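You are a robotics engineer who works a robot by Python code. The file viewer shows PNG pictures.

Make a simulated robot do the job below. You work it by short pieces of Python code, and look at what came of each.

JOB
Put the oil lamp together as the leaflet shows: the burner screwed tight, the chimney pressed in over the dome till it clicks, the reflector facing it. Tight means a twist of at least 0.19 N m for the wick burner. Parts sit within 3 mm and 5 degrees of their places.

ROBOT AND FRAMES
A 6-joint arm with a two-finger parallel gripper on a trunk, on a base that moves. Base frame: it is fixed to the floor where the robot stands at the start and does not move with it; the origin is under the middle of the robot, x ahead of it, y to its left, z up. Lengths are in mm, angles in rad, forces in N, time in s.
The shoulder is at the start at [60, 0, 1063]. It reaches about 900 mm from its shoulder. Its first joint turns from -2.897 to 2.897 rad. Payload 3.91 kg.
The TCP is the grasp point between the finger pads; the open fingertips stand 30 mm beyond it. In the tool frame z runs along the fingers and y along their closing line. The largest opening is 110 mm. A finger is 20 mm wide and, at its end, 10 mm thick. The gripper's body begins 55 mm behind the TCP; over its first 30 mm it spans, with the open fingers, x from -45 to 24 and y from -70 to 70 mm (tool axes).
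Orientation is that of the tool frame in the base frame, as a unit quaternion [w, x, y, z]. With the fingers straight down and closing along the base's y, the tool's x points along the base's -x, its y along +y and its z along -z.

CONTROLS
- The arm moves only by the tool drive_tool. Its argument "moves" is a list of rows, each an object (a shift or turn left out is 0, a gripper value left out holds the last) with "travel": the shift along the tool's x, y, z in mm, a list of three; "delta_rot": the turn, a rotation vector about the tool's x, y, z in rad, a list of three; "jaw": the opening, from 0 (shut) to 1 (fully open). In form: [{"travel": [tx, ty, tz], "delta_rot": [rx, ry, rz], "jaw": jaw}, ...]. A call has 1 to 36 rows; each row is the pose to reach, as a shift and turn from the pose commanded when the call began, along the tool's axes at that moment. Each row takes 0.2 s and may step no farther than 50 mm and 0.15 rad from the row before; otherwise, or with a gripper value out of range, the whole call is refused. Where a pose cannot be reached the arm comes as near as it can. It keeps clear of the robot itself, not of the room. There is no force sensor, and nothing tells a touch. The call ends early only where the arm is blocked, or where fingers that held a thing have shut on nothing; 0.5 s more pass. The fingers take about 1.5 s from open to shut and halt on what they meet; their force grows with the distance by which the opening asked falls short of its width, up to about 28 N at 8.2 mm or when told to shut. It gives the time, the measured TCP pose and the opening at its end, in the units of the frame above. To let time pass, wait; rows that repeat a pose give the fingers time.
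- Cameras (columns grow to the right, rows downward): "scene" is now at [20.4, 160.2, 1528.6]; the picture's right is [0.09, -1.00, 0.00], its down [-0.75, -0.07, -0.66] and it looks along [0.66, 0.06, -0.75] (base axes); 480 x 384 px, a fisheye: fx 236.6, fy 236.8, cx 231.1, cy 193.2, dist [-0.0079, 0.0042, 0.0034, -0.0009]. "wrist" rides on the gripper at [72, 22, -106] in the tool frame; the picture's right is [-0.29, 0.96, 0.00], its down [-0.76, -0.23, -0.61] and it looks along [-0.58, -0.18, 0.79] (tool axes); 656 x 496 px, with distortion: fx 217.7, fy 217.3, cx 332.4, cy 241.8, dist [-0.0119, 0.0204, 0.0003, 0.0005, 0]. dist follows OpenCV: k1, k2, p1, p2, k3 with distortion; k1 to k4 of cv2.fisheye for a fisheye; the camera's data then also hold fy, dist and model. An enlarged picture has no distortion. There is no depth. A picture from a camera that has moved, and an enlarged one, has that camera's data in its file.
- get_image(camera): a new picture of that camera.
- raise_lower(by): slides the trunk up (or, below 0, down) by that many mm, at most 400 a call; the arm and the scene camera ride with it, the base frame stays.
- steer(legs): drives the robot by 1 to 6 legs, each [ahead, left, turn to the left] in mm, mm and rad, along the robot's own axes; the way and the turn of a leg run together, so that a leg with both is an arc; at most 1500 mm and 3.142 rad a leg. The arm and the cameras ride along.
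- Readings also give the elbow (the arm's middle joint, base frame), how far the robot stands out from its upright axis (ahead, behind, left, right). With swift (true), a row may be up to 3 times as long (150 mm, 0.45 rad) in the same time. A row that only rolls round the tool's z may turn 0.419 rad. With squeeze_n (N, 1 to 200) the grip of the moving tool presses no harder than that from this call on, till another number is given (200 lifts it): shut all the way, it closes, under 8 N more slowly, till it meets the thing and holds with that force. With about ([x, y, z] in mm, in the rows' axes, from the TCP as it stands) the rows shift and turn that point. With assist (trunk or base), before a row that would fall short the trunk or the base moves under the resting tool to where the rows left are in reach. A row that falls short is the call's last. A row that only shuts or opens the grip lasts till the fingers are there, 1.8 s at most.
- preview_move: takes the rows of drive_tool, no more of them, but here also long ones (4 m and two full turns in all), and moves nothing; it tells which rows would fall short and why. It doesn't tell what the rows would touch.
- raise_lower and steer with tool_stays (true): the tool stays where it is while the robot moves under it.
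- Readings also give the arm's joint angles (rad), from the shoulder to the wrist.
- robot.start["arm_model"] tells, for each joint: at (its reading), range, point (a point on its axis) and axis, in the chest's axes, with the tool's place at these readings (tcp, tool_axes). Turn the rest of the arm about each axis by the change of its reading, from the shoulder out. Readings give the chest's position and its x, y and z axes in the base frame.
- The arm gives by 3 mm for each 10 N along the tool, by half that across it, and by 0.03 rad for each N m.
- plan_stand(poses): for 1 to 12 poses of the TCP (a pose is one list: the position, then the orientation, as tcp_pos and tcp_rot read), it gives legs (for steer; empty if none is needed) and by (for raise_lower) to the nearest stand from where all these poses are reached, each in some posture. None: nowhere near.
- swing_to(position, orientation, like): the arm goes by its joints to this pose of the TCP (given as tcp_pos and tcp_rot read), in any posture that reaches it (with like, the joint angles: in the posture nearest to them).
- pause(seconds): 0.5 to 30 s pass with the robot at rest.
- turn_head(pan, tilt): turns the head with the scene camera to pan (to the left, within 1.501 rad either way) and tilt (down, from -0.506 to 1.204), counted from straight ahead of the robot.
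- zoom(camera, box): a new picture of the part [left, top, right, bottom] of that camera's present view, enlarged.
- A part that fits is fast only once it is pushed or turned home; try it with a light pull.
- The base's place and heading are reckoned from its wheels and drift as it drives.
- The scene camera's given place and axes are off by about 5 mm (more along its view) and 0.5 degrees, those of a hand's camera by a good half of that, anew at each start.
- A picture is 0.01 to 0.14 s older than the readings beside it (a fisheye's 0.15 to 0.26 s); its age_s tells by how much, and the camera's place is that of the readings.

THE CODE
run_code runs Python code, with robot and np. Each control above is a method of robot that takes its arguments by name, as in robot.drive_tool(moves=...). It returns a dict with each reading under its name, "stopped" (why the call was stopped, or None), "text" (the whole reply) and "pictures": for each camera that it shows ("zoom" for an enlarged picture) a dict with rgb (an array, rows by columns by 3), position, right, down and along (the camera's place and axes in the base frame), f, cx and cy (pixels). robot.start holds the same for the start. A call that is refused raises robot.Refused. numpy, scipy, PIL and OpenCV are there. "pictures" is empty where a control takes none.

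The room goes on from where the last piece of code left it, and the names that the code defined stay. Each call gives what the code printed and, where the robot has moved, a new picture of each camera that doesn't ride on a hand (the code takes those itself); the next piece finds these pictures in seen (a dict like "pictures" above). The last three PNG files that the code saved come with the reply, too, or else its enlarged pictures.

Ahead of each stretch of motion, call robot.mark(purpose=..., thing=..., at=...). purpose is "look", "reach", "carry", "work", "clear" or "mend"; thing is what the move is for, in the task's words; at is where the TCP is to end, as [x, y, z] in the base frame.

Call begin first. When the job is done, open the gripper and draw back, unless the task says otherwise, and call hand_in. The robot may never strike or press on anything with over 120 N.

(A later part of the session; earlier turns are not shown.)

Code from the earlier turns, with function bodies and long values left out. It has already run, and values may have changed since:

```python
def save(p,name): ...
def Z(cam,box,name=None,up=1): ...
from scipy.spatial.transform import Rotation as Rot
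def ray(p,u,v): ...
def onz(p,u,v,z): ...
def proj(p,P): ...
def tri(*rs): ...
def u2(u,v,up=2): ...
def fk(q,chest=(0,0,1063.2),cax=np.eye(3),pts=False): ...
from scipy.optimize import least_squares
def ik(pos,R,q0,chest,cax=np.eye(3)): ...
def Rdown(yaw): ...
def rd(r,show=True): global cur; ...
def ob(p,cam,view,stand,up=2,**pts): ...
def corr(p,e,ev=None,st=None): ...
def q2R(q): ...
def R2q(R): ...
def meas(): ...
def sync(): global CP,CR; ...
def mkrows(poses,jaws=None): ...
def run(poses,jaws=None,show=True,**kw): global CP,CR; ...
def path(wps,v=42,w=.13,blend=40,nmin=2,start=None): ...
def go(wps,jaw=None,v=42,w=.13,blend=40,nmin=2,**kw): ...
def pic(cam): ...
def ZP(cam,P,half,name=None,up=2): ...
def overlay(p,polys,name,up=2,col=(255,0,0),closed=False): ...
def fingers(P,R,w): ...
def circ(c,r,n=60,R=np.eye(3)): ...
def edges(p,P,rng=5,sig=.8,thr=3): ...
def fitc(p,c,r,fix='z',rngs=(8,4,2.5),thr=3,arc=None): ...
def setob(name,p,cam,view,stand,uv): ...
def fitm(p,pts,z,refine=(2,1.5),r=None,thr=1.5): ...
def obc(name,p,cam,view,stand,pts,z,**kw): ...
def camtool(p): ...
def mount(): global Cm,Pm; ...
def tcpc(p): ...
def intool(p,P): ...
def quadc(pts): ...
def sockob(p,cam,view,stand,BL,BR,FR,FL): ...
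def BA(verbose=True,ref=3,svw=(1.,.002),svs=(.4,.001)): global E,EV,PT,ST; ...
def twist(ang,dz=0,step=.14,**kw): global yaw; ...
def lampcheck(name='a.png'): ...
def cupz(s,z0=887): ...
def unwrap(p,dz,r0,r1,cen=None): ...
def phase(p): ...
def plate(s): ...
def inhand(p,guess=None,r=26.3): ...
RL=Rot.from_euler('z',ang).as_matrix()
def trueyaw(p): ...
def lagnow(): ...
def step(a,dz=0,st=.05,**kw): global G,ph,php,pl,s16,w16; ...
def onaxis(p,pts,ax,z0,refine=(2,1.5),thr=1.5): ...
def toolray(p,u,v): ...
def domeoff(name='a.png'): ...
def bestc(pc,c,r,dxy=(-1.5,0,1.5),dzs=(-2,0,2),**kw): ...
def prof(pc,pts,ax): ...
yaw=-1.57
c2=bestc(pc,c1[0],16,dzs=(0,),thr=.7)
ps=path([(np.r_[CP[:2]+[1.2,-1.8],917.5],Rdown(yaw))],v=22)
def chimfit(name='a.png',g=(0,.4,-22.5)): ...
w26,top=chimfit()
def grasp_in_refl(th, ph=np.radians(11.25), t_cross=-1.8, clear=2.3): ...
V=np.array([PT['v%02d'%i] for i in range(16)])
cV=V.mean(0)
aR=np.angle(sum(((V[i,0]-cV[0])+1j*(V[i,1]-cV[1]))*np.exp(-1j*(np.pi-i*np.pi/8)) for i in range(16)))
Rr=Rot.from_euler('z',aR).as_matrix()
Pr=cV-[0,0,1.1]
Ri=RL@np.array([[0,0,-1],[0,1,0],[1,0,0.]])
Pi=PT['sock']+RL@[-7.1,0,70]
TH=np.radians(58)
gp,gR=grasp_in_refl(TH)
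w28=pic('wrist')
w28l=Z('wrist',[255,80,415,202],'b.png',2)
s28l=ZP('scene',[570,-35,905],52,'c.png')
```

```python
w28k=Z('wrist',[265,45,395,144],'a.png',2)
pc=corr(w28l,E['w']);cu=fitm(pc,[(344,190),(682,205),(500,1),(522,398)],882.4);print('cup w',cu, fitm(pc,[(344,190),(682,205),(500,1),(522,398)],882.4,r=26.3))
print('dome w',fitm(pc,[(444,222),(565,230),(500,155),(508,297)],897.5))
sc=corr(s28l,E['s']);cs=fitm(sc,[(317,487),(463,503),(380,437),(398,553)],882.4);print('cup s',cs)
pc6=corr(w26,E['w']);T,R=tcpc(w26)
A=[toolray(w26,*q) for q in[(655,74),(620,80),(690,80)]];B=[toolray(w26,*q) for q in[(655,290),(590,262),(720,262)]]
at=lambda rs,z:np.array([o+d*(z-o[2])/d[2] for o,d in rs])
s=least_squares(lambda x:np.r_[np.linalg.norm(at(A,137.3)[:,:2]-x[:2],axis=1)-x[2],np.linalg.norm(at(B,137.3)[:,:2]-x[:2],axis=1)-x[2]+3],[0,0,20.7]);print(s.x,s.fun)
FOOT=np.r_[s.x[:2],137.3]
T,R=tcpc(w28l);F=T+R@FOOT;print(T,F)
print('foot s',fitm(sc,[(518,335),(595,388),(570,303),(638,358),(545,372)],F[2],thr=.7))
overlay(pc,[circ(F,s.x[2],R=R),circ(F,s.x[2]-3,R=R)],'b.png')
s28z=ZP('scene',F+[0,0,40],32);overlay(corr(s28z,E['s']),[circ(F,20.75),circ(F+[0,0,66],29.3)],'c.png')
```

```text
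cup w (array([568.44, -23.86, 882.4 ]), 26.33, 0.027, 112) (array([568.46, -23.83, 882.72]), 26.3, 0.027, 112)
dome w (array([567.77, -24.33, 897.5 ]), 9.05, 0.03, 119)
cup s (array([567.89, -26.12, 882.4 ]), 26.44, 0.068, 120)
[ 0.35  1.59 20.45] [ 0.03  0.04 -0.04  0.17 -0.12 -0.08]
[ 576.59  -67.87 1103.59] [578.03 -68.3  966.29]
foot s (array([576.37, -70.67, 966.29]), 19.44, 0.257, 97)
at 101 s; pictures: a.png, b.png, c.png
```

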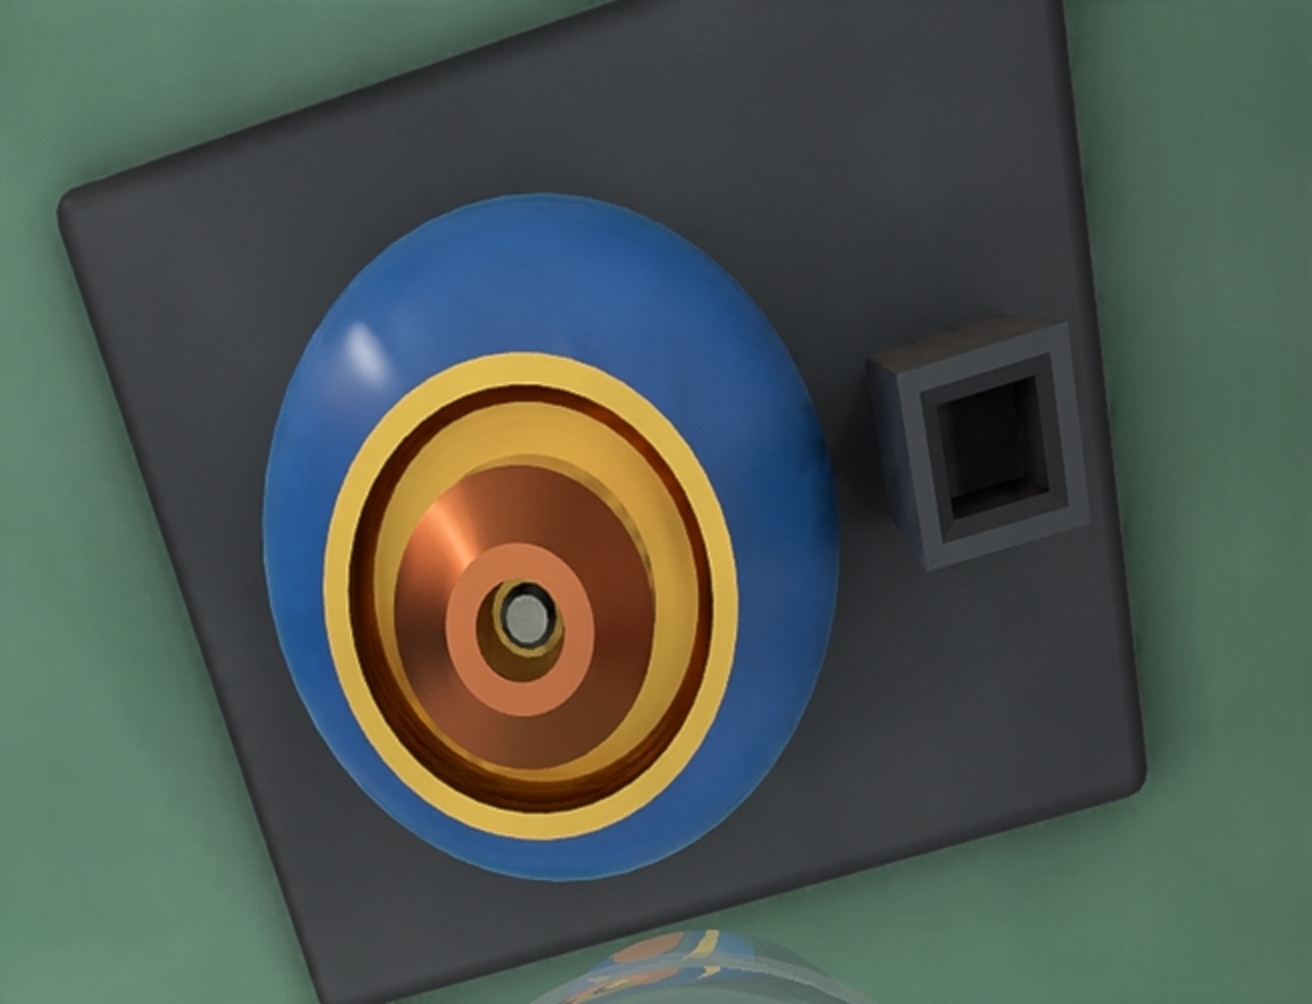

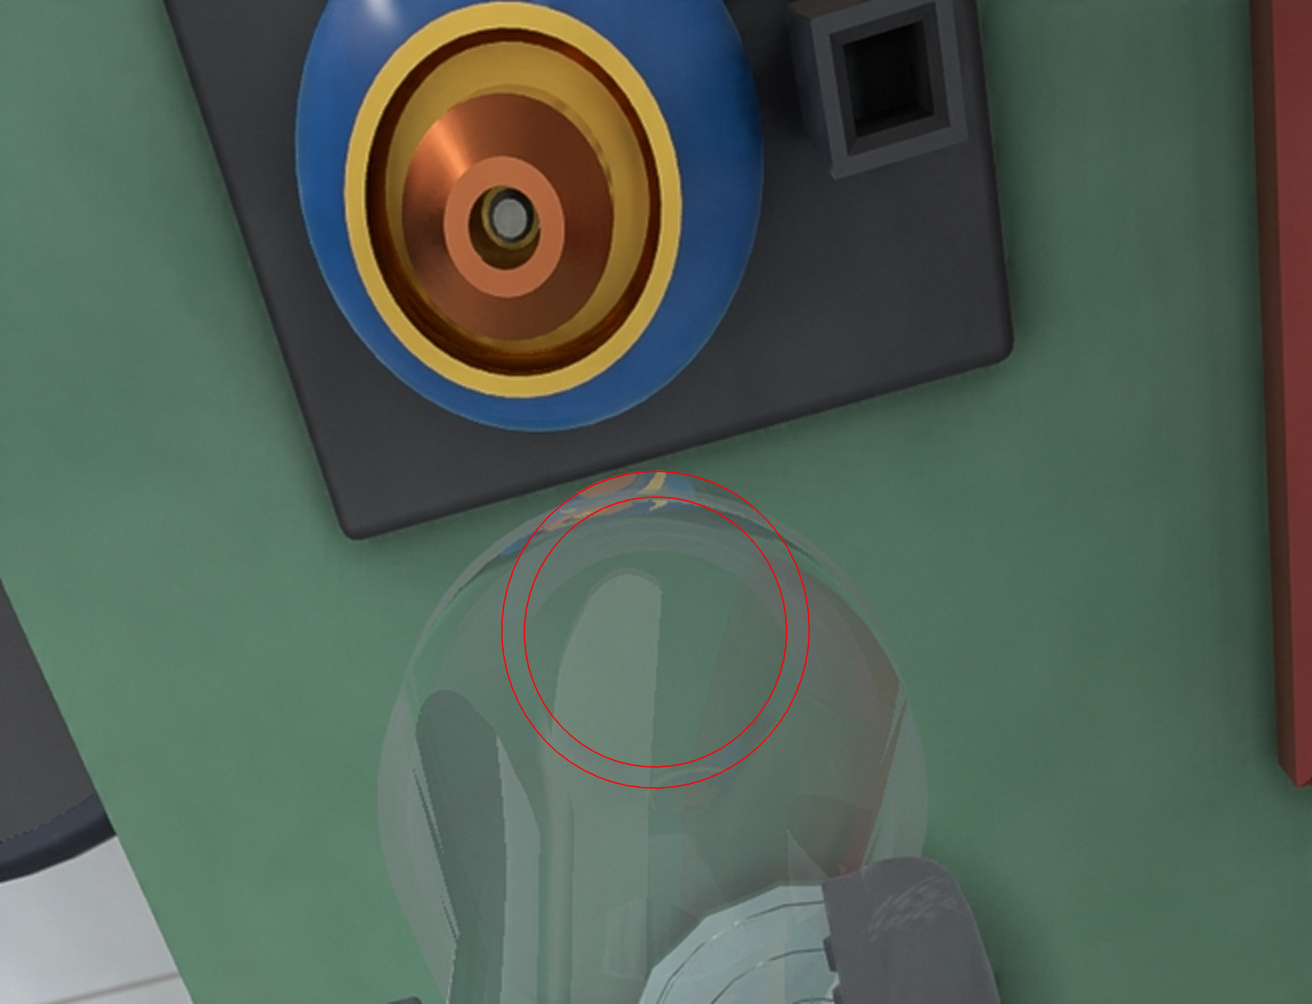

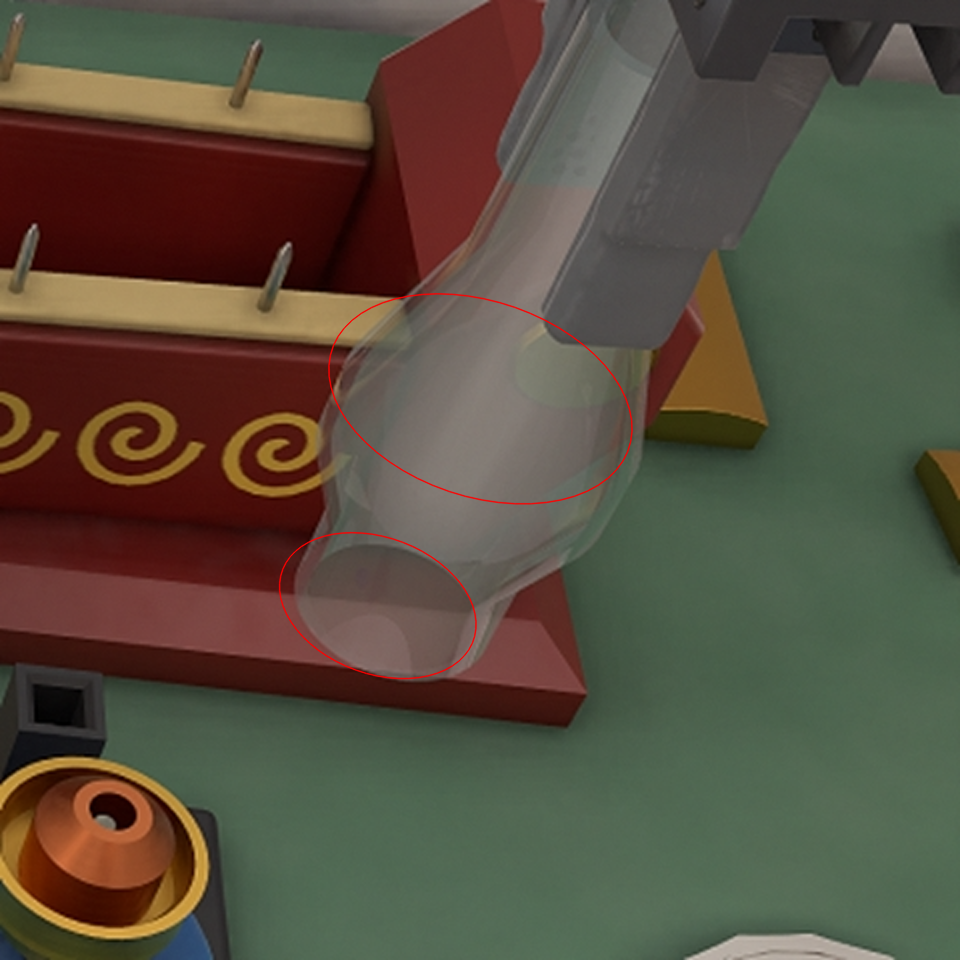

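```python
pc=corr(w28k,E['w']);CUP=fitm(pc,[(323,585),(739,600),(518,351),(542,840)],882.4)[0]
K4=np.array([onz(pc,*u2(*q),859.4) for q in[(1067,323),(1089,524),(929,571),(896,375)]]);KI=np.array([onz(pc,*u2(*q),859.4) for q in[(1051,353),(1070,507),(944,544),(920,393)]])
print(CUP,K4,KI,KI.mean(0)-CUP)
AX=FOOT-np.array([-1,-.5,-22.7]);AX/=np.linalg.norm(AX)
Rc=Rot.from_rotvec(np.cross(AX,[0,0,1])).as_matrix();Rdes=Rdown(-1.57)@Rc;print(Rdes@AX*1000)
T,R=tcpc(w28l)
Tdes=np.r_[CUP[:2],903]-Rdes@FOOT
RC=Rdes
go([(CP+(Tdes-T)+[0,0,30],RC),(CP+(Tdes-T),RC)],v=22,blend=15)
def chimoff(name='a.png'):
    w=Z('wrist',[265,95,425,217]);pc=corr(w,E['w']);T,R=tcpc(w);F=T+R@FOOT
    best=None
    for dx in(-2,-.7,.7,2):
      for dy in(-2,-.7,.7,2):
        c=CUP+[dx,dy,0]
        for rng in(4,2,1.5):
            t=np.radians(np.linspace(5,140,70));e1=edges(pc,c+26.3*np.c_[np.cos(t),np.sin(t),0*t],rng,thr=2)
            X1=np.array([onz(pc,*q,882.4) for q in e1]).reshape(-1,3);L=[]
            for i in range(4):
                a,b=KI[i],KI[(i+1)%4];nn=np.cross(b-a,[0,0,1]);nn/=np.linalg.norm(nn)
                for q in edges(pc,np.linspace(a,b,14)[2:-2]+c-CUP,rng,thr=1.2): L.append((nn[:2],nn@(onz(pc,*q,859.4)-a)))
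            f=lambda x:np.r_[np.linalg.norm(X1[:,:2]-CUP[:2]-x,axis=1)-26.3,[n_@x-d_ for n_,d_ in L]]
            s=least_squares(f,(c-CUP)[:2],loss='cauchy',f_scale=.15);c=CUP+np.r_[s.x,0]
        sc_=(abs(s.fun)<.2).sum()
        if best is None or sc_>best[0]: best=(sc_,c)
    c=best[1];print('T',T,'foot',F,'cup',c,best[0],'offset',c-F,'axis',np.degrees((R@AX)[:2]))
    overlay(pc,[circ(F,20.45,R=R),circ(c,26.3),np.vstack([KI,KI[:1]])+c-CUP],name);return w,c-F
w29,off=chimoff();s29=ZP('scene',CUP+[0,0,25],34,'b.png')
```

```text
[568.46 -23.91 882.4 ] [[642.05 -16.25 859.4 ]
 [640.86 -38.2  859.4 ]
 [619.27 -37.18 859.4 ]
 [619.98 -15.12 859.4 ]] [[639.51 -18.68 859.4 ]
 [638.79 -35.61 859.4 ]
 [621.88 -34.78 859.4 ]
 [622.51 -17.85 859.4 ]] [ 62.22  -2.81 -23.  ]
[    0.     0. -1000.]
{'stopped': None, 't': 102.3, 'tcp_pos': [568.0, -24.1, 1040.1], 'tcp_rot': [-0.001, 0.707, 0.707, -0.006], 'grip_width': 33.3, 'joint angles': [0.047, 0.251, 0.0, 1.555, -0.007, 1.347, 1.548], 'chest position': [129.8, -14.8, 992.5], 'robot x, y, heading': [130.8, -12.0, 0.02]}
  meas-cmd [-0.37  1.33 -1.22] [ 0.08 -0.18 -0.05]
T [ 566.49  -24.   1039.34] foot [566.4  -24.61 902.03] cup [566.87 -24.97 882.4 ] 83 offset [  0.48  -0.36 -19.63] axis [0.05 0.09]
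at 102 s; pictures: scene, a.png, b.png
```

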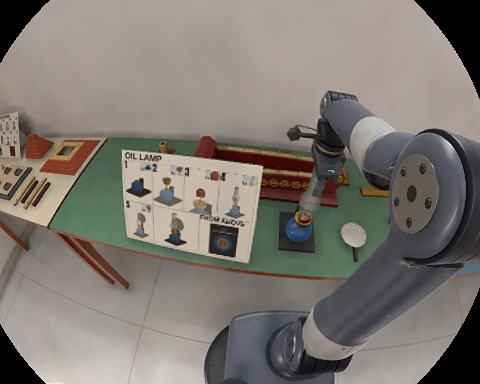

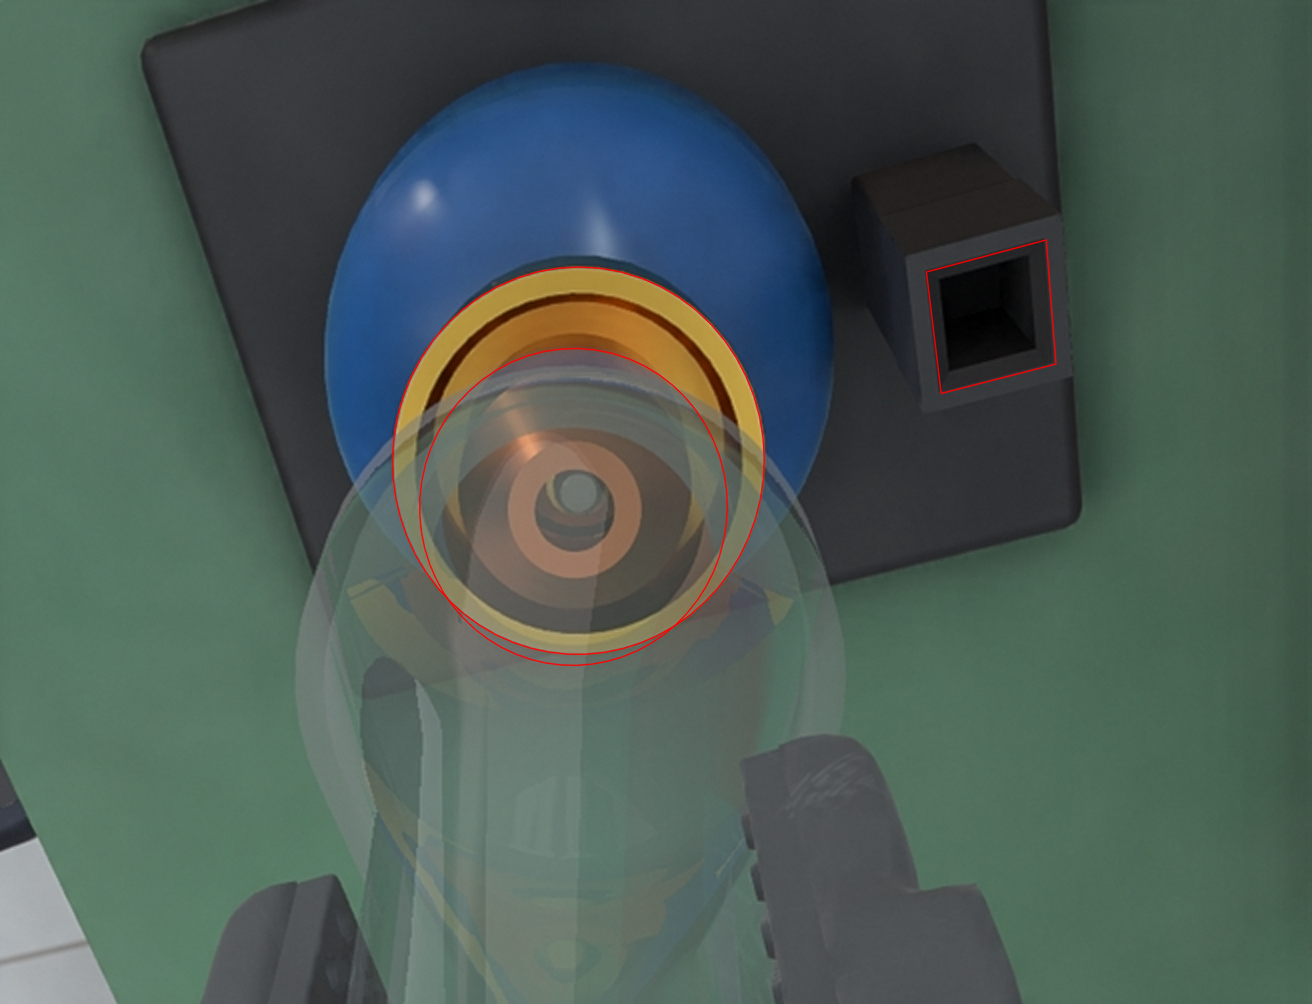

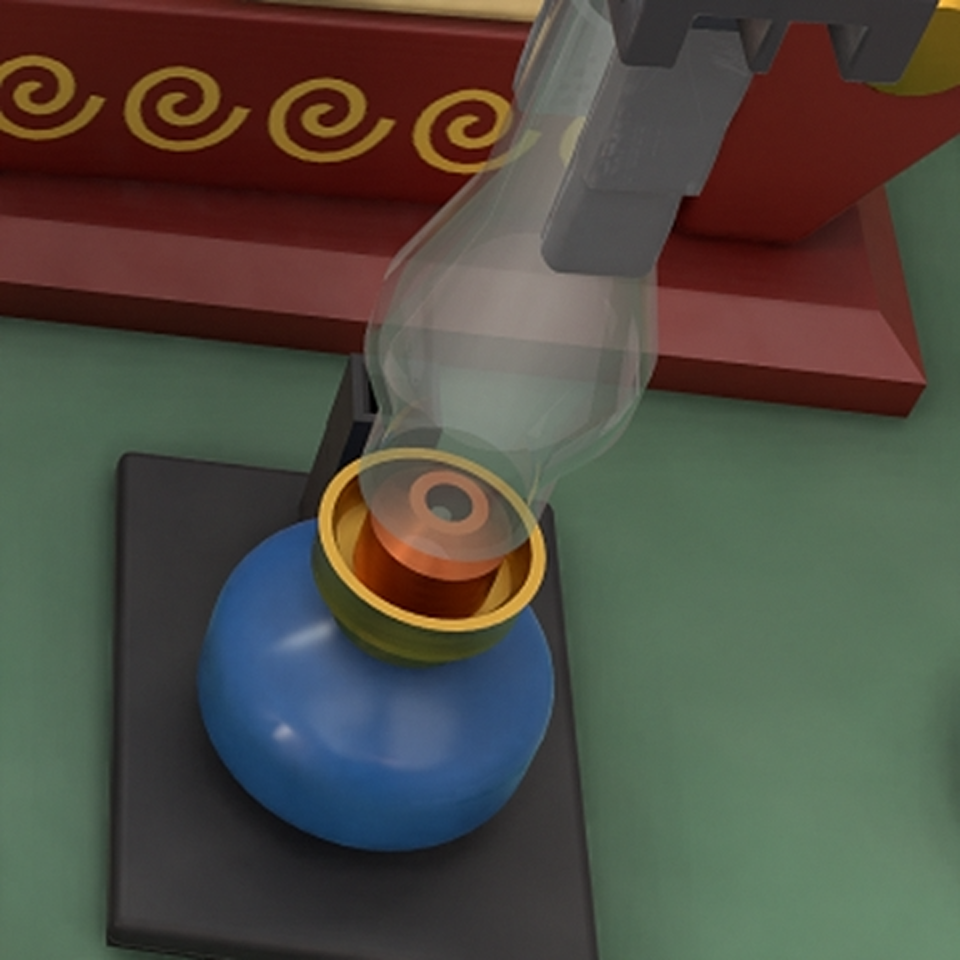

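```python
robot.mark(purpose='work',thing='chimney',at=[568,-25,1008])
go([(CP+[0,-.3,-33.5],RC)],v=8);print(CP)
w30,off=chimoff();s30=ZP('scene',CUP+[0,0,25],34,'b.png');_=chimfit('c.png',(-1,-.5,-22.7))
```

```text
{'stopped': None, 't': 103.8, 'tcp_pos': [567.7, -23.9, 1008.5], 'tcp_rot': [-0.002, 0.708, 0.706, -0.006], 'grip_width': 33.3, 'joint angles': [0.047, 0.284, 0.0, 1.614, -0.005, 1.255, 1.546], 'chest position': [129.6, -14.9, 992.7], 'robot x, y, heading': [130.8, -12.0, 0.02]}
  meas-cmd [-0.67  1.83  0.68] [ 0.16 -0.1  -0.21]
[ 568.37  -25.73 1007.82]
T [ 567.04  -24.09 1007.68] foot [567.06 -24.8  870.37] cup [566.86 -24.85 882.4 ] 93 offset [-0.2  -0.04 12.03] axis [0.09 0.04]
T [ 567.04  -24.09 1007.68] top (array([ 566.9 ,  -24.75, 1030.69]), 16.0, 0.026, 88) [ -0.84  -0.4  -23.  ]
at 104 s; pictures: scene, a.png, b.png, c.png
```

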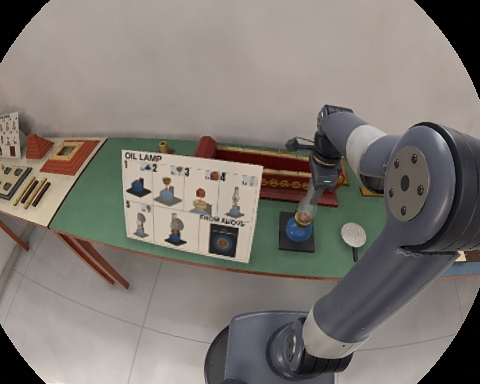

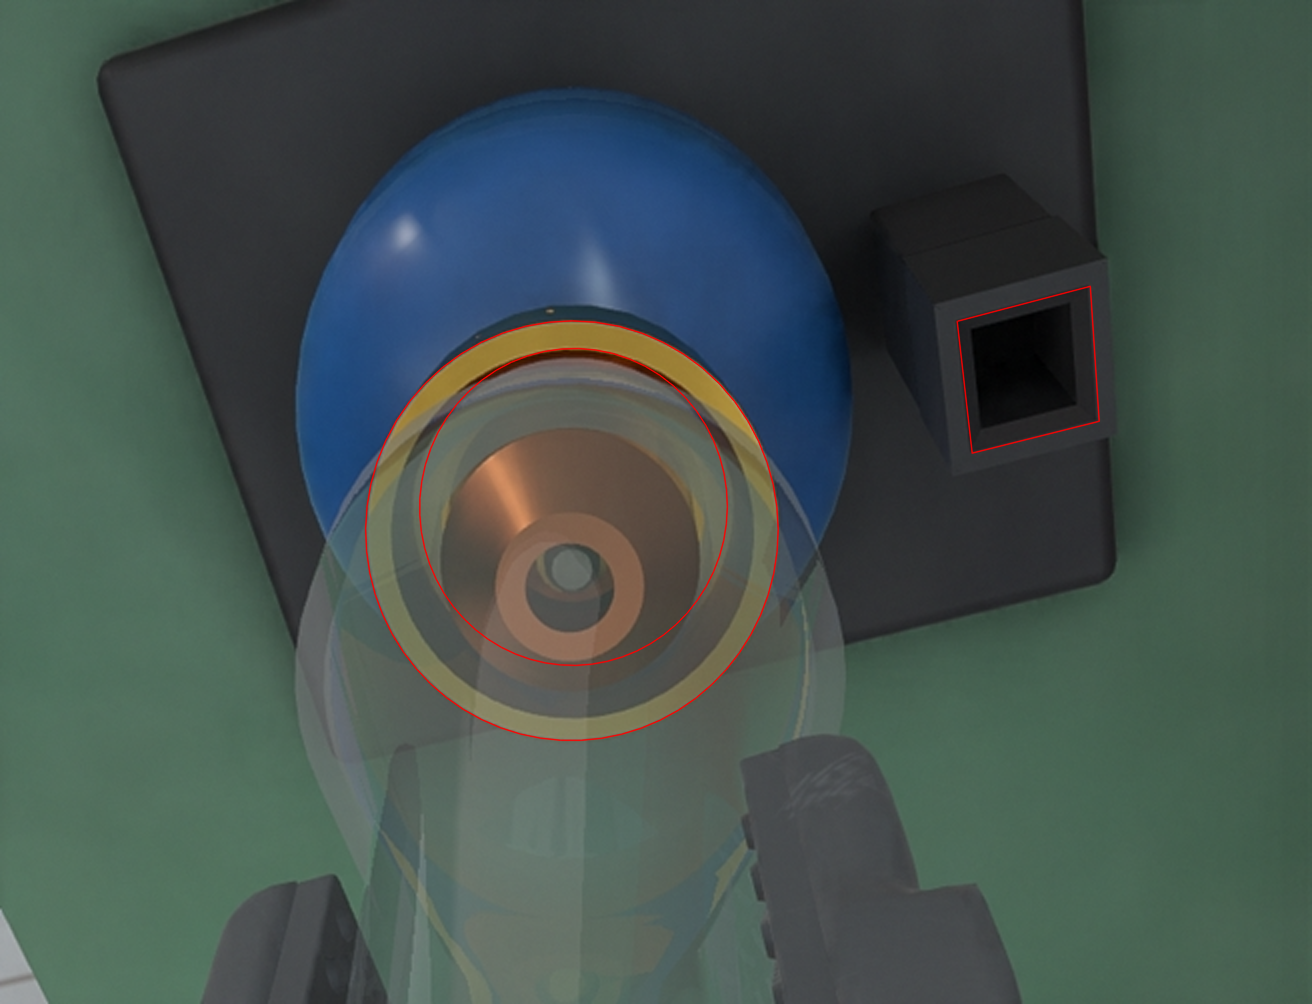

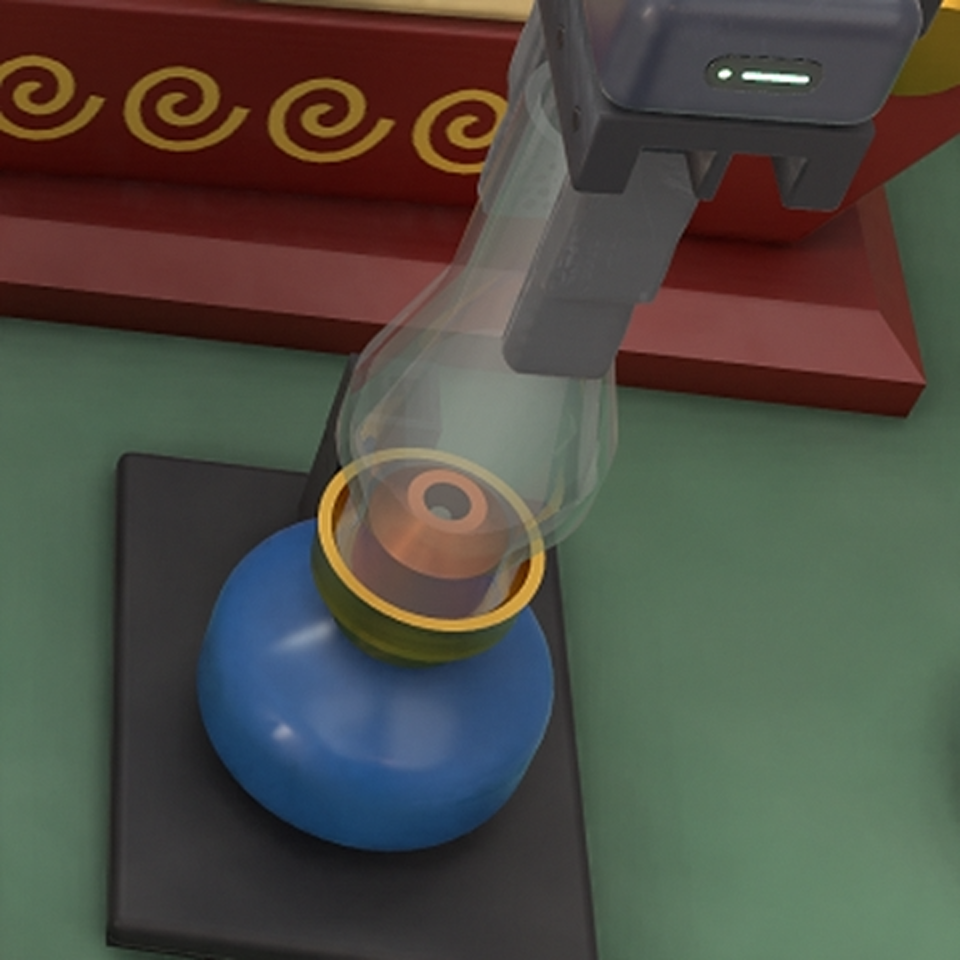

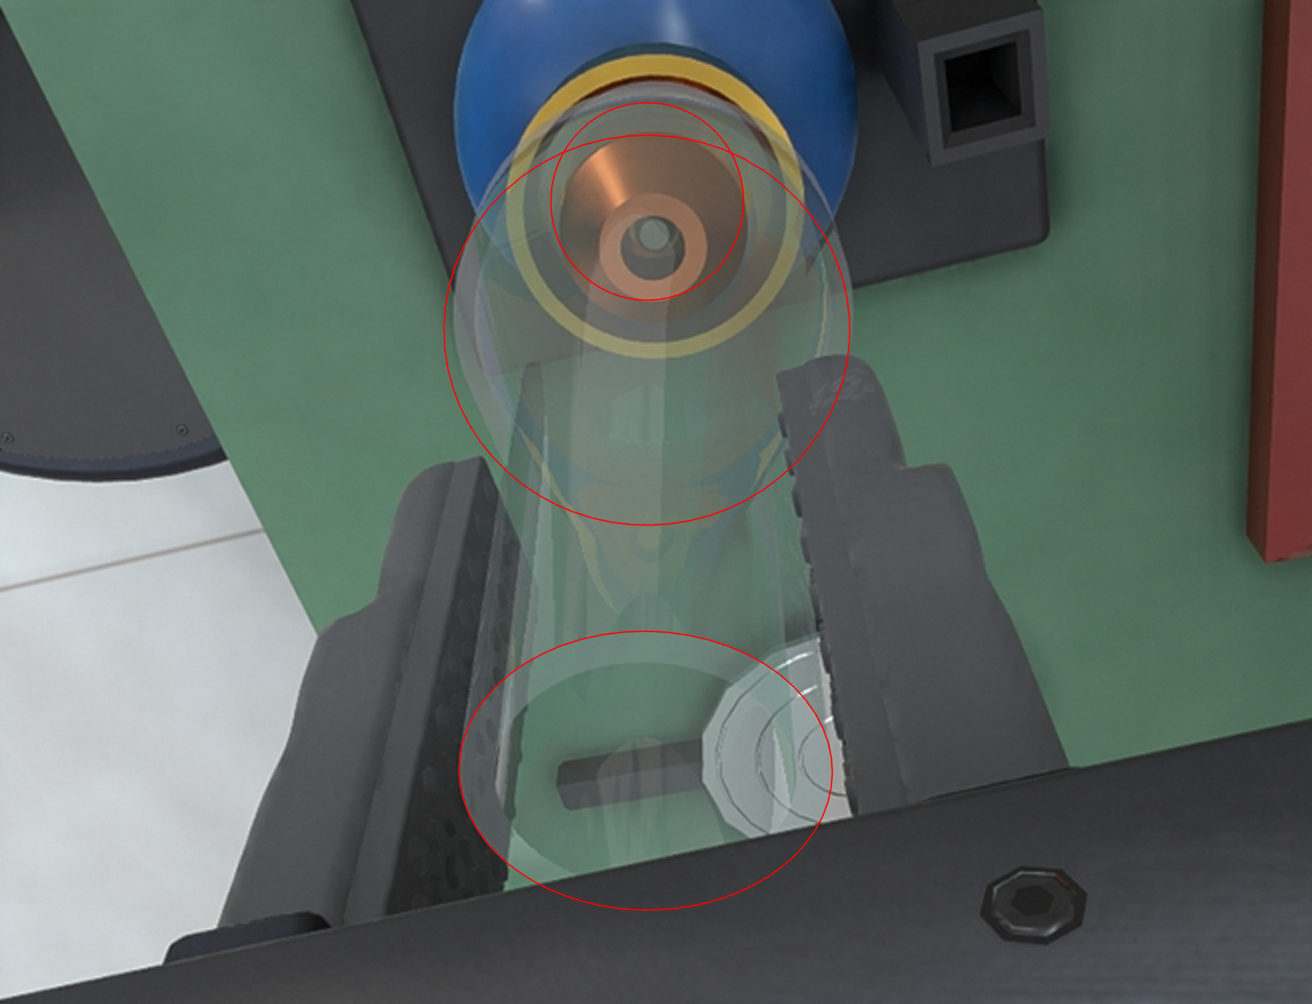

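```python
go([(CP+[0,0,-7],RC)],v=3.5,nmin=4);print(CP)
w31,off=chimoff();s31=ZP('scene',CUP+[0,0,25],34,'b.png');_=chimfit('c.png',(-1,-.5,-23))
def cupd(w):
    pc=corr(w,E['w']);b=bestc(pc,[566.9,-24.9,882.4],26.3,dzs=(0,));return intool(w,b[0]),b[2:]
print(cupd(w29),cupd(w30),cupd(w31))
```

```text
{'stopped': None, 't': 104.9, 'tcp_pos': [567.7, -23.8, 1008.4], 'tcp_rot': [-0.001, 0.708, 0.706, -0.006], 'grip_width': 33.3, 'joint angles': [0.047, 0.286, 0.0, 1.614, -0.007, 1.251, 1.546], 'chest position': [127.6, -14.7, 992.8], 'robot x, y, heading': [130.8, -12.0, 0.02]}
  meas-cmd [-0.67  1.93  7.58] [ 0.08 -0.18 -0.21]
[ 568.37  -25.73 1000.82]
T [ 567.62  -23.47 1008.1 ] foot [568.14 -24.01 870.79] cup [567.62 -24.13 882.4 ] 93 offset [-0.51 -0.12 11.61] axis [0.3  0.11]
T [ 567.62  -23.47 1008.1 ] top (array([ 567.51,  -24.26, 1031.11]), 16.0, 0.021, 88) [ -0.93  -0.28 -23.  ]
(array([  0.01,   2.36, 157.35]), (0.025, 120)) (array([  0.04,   1.3 , 125.87]), (0.022, 120)) (array([  0.05,   1.05, 125.92]), (0.024, 119))
at 105 s; pictures: scene, a.png, b.png, c.png
```

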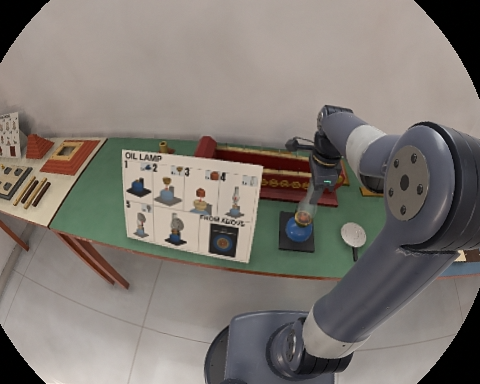

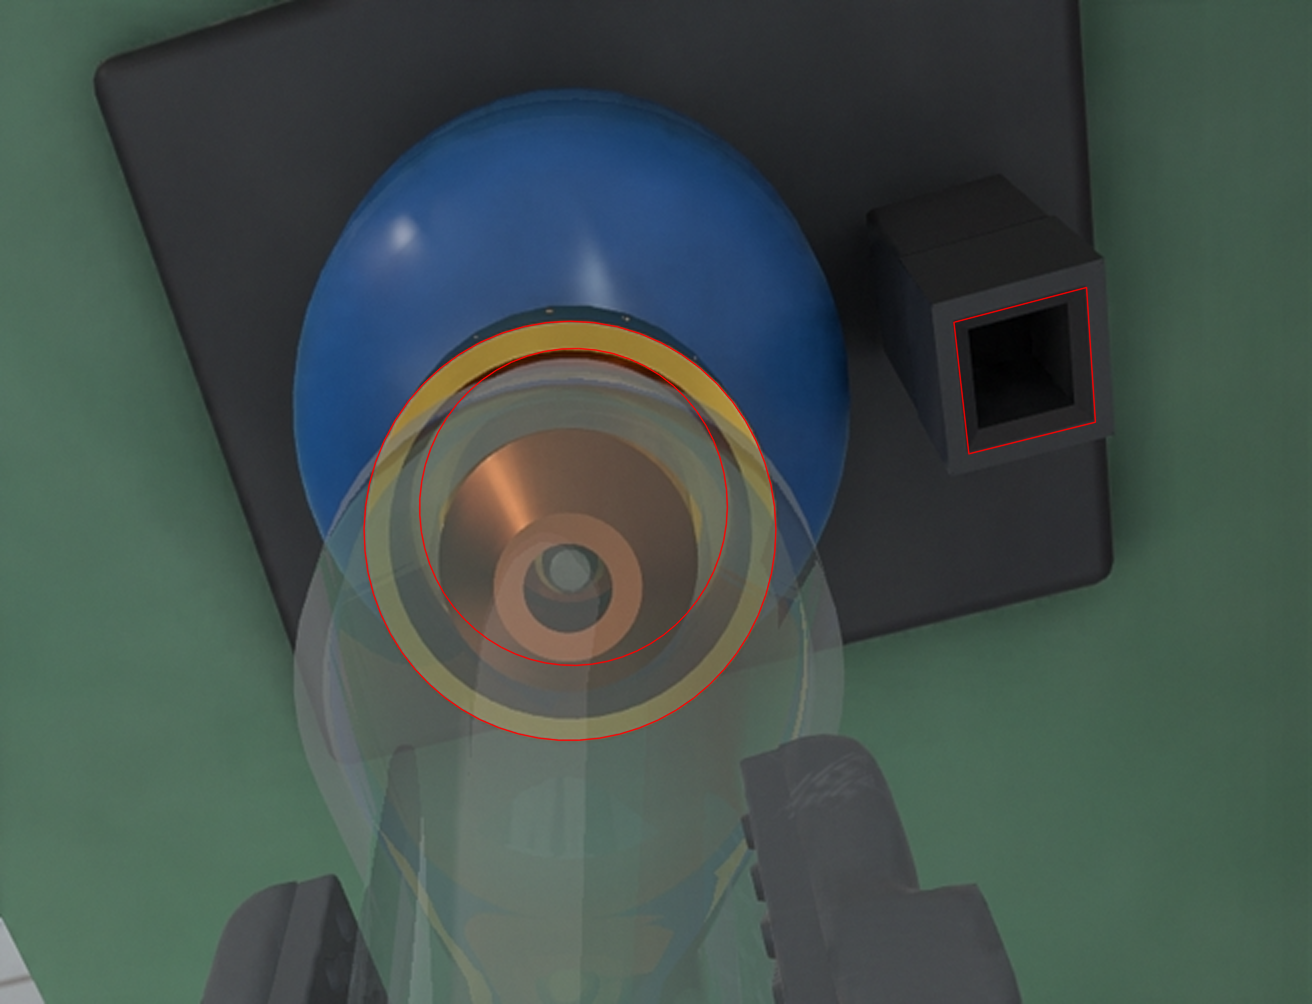

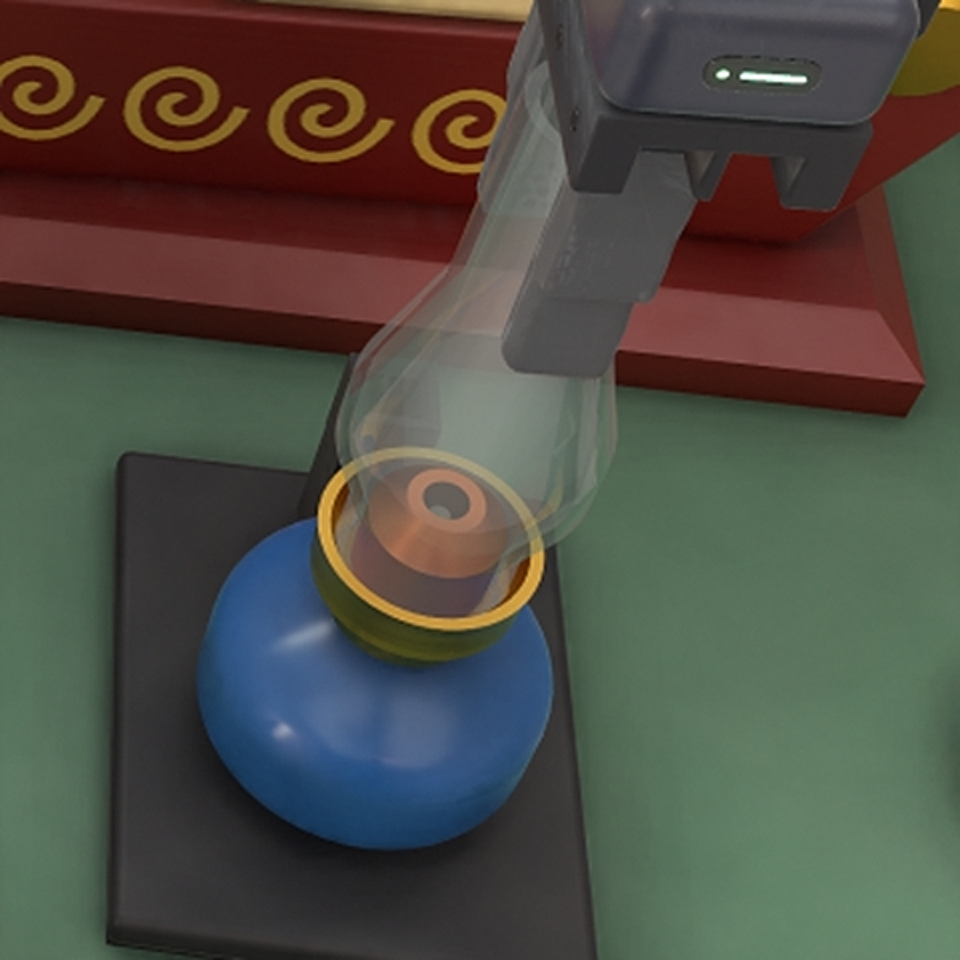

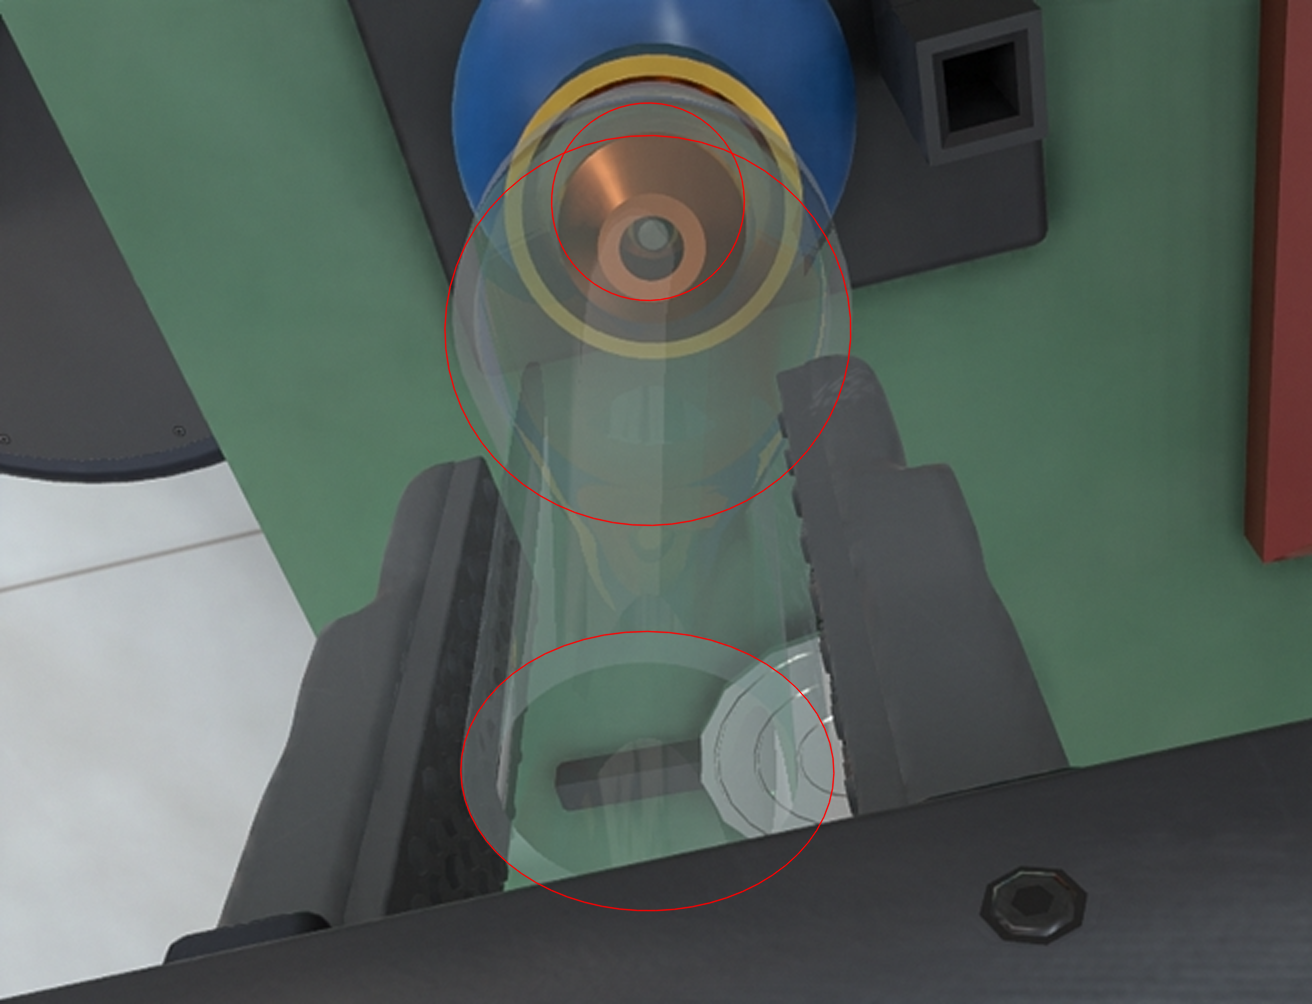

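```python
robot.mark(purpose='work',thing='chimney',at=[568,-25,1011])
go([(np.r_[CP[:2],1011.0],RC)],v=5,nmin=4);print(CP)
w32,off=chimoff();_=chimfit('c.png',(-1,-.5,-23));print(cupd(w32))
```

```text
{'stopped': None, 't': 106.0, 'tcp_pos': [567.8, -23.8, 1008.5], 'tcp_rot': [-0.001, 0.708, 0.706, -0.006], 'grip_width': 33.3, 'joint angles': [0.047, 0.281, 0.0, 1.616, -0.007, 1.253, 1.548], 'chest position': [129.6, -14.8, 992.1], 'robot x, y, heading': [130.9, -12.0, 0.02]}
  meas-cmd [-0.57  1.93 -2.5 ] [ 0.08 -0.18 -0.21]
[ 568.37  -25.73 1011.  ]
T [ 567.69  -23.41 1008.13] foot [568.17 -24.   870.82] cup [567.55 -24.11 882.4 ] 93 offset [-0.62 -0.11 11.58] axis [0.29 0.09]
T [ 567.69  -23.41 1008.13] top (array([ 567.64,  -24.2 , 1031.16]), 16.0, 0.025, 85) [ -0.95  -0.23 -23.02]
(array([  0.07,   0.94, 125.89]), (0.025, 120))
at 106 s; pictures: scene, a.png, c.png
```

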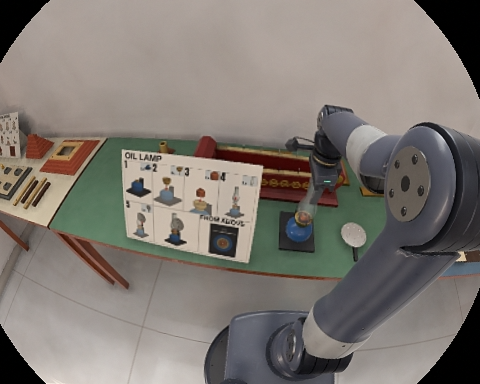

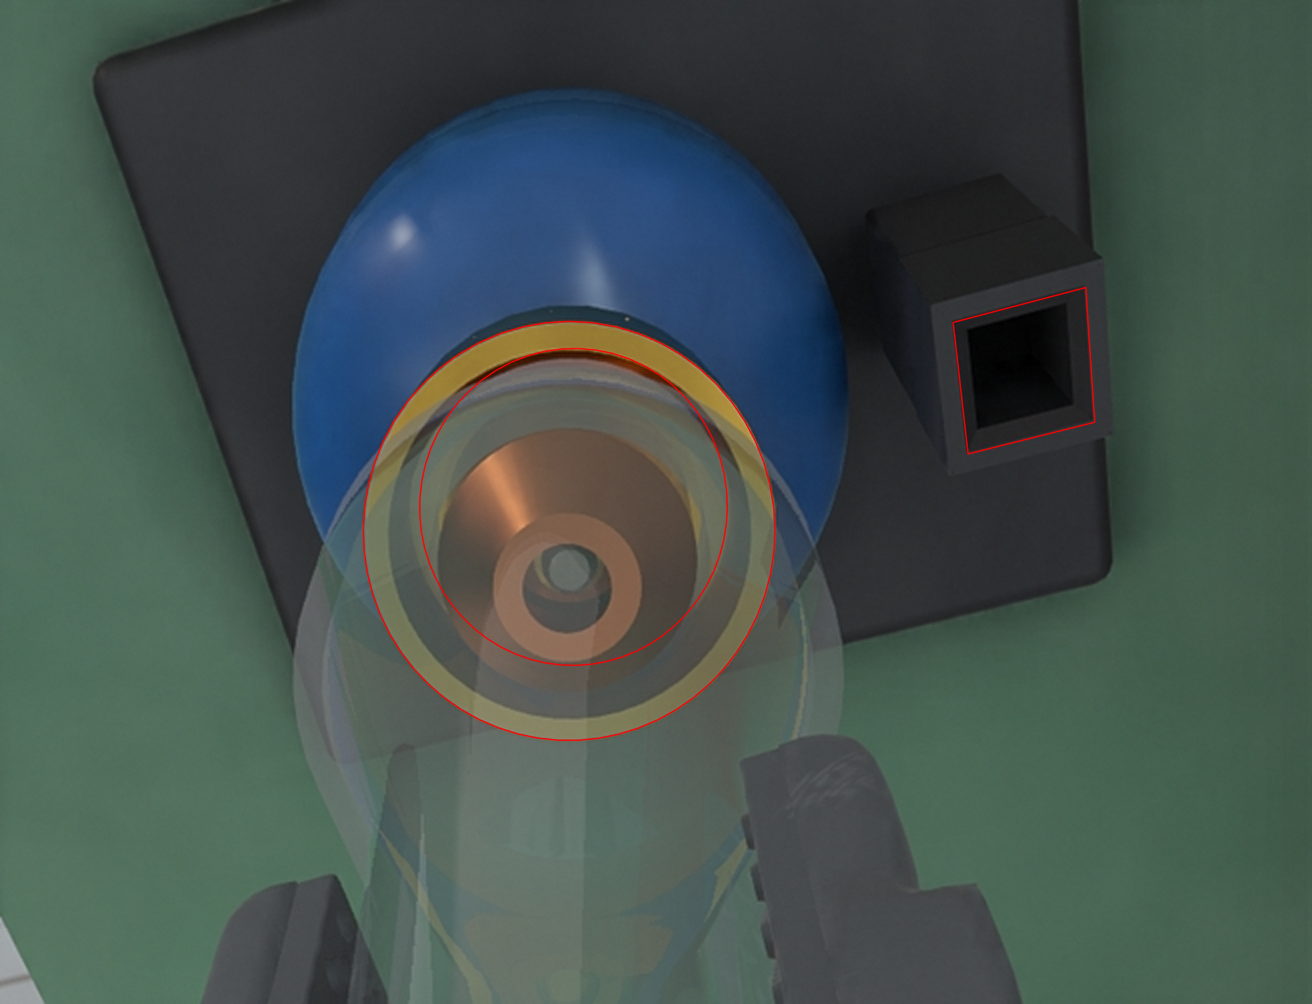

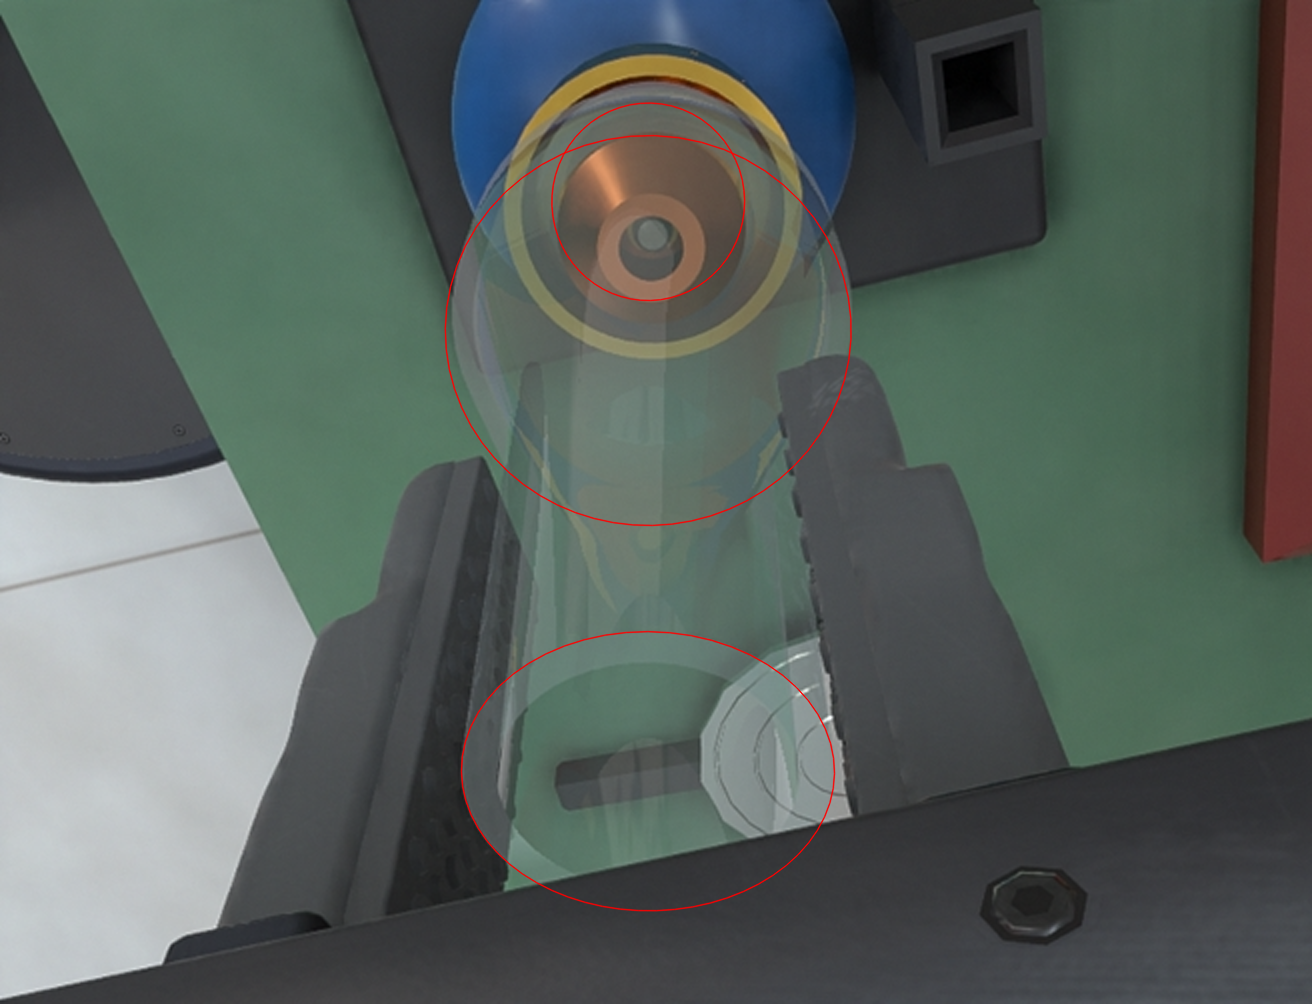

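```python
go([(np.r_[CP[:2],1012.5],RC)],v=5,nmin=2);print(CP)
w33,off=chimoff();_=chimfit('c.png',(-1,-.5,-23));print(cupd(w33))
import os;os.remove('c.png')
s33=ZP('scene',[545,-235,793],34,'b.png')
```

```text
{'stopped': None, 't': 107.4, 'tcp_pos': [568.7, -24.9, 1011.7], 'tcp_rot': [-0.001, 0.707, 0.707, -0.006], 'grip_width': 33.3, 'joint angles': [0.047, 0.283, 0.0, 1.607, -0.007, 1.262, 1.546], 'chest position': [129.4, -14.7, 992.4], 'robot x, y, heading': [130.8, -12.0, 0.02]}
  meas-cmd [ 0.33  0.83 -0.8 ] [ 0.08 -0.18 -0.05]
[ 568.37  -25.73 1012.5 ]
T [ 567.54  -24.15 1010.09] foot [567.51 -24.68 872.78] cup [567.18 -24.51 882.4 ] 75 offset [-0.33  0.17  9.62] axis [0.07 0.12]
T [ 567.54  -24.15 1010.09] top (array([ 567.57,  -24.92, 1033.11]), 16.0, 0.025, 89) [ -0.92  -0.24 -23.01]
(array([  0.31,   1.18, 128.29]), (0.021, 120))
at 107 s; pictures: scene, a.png, b.png
```

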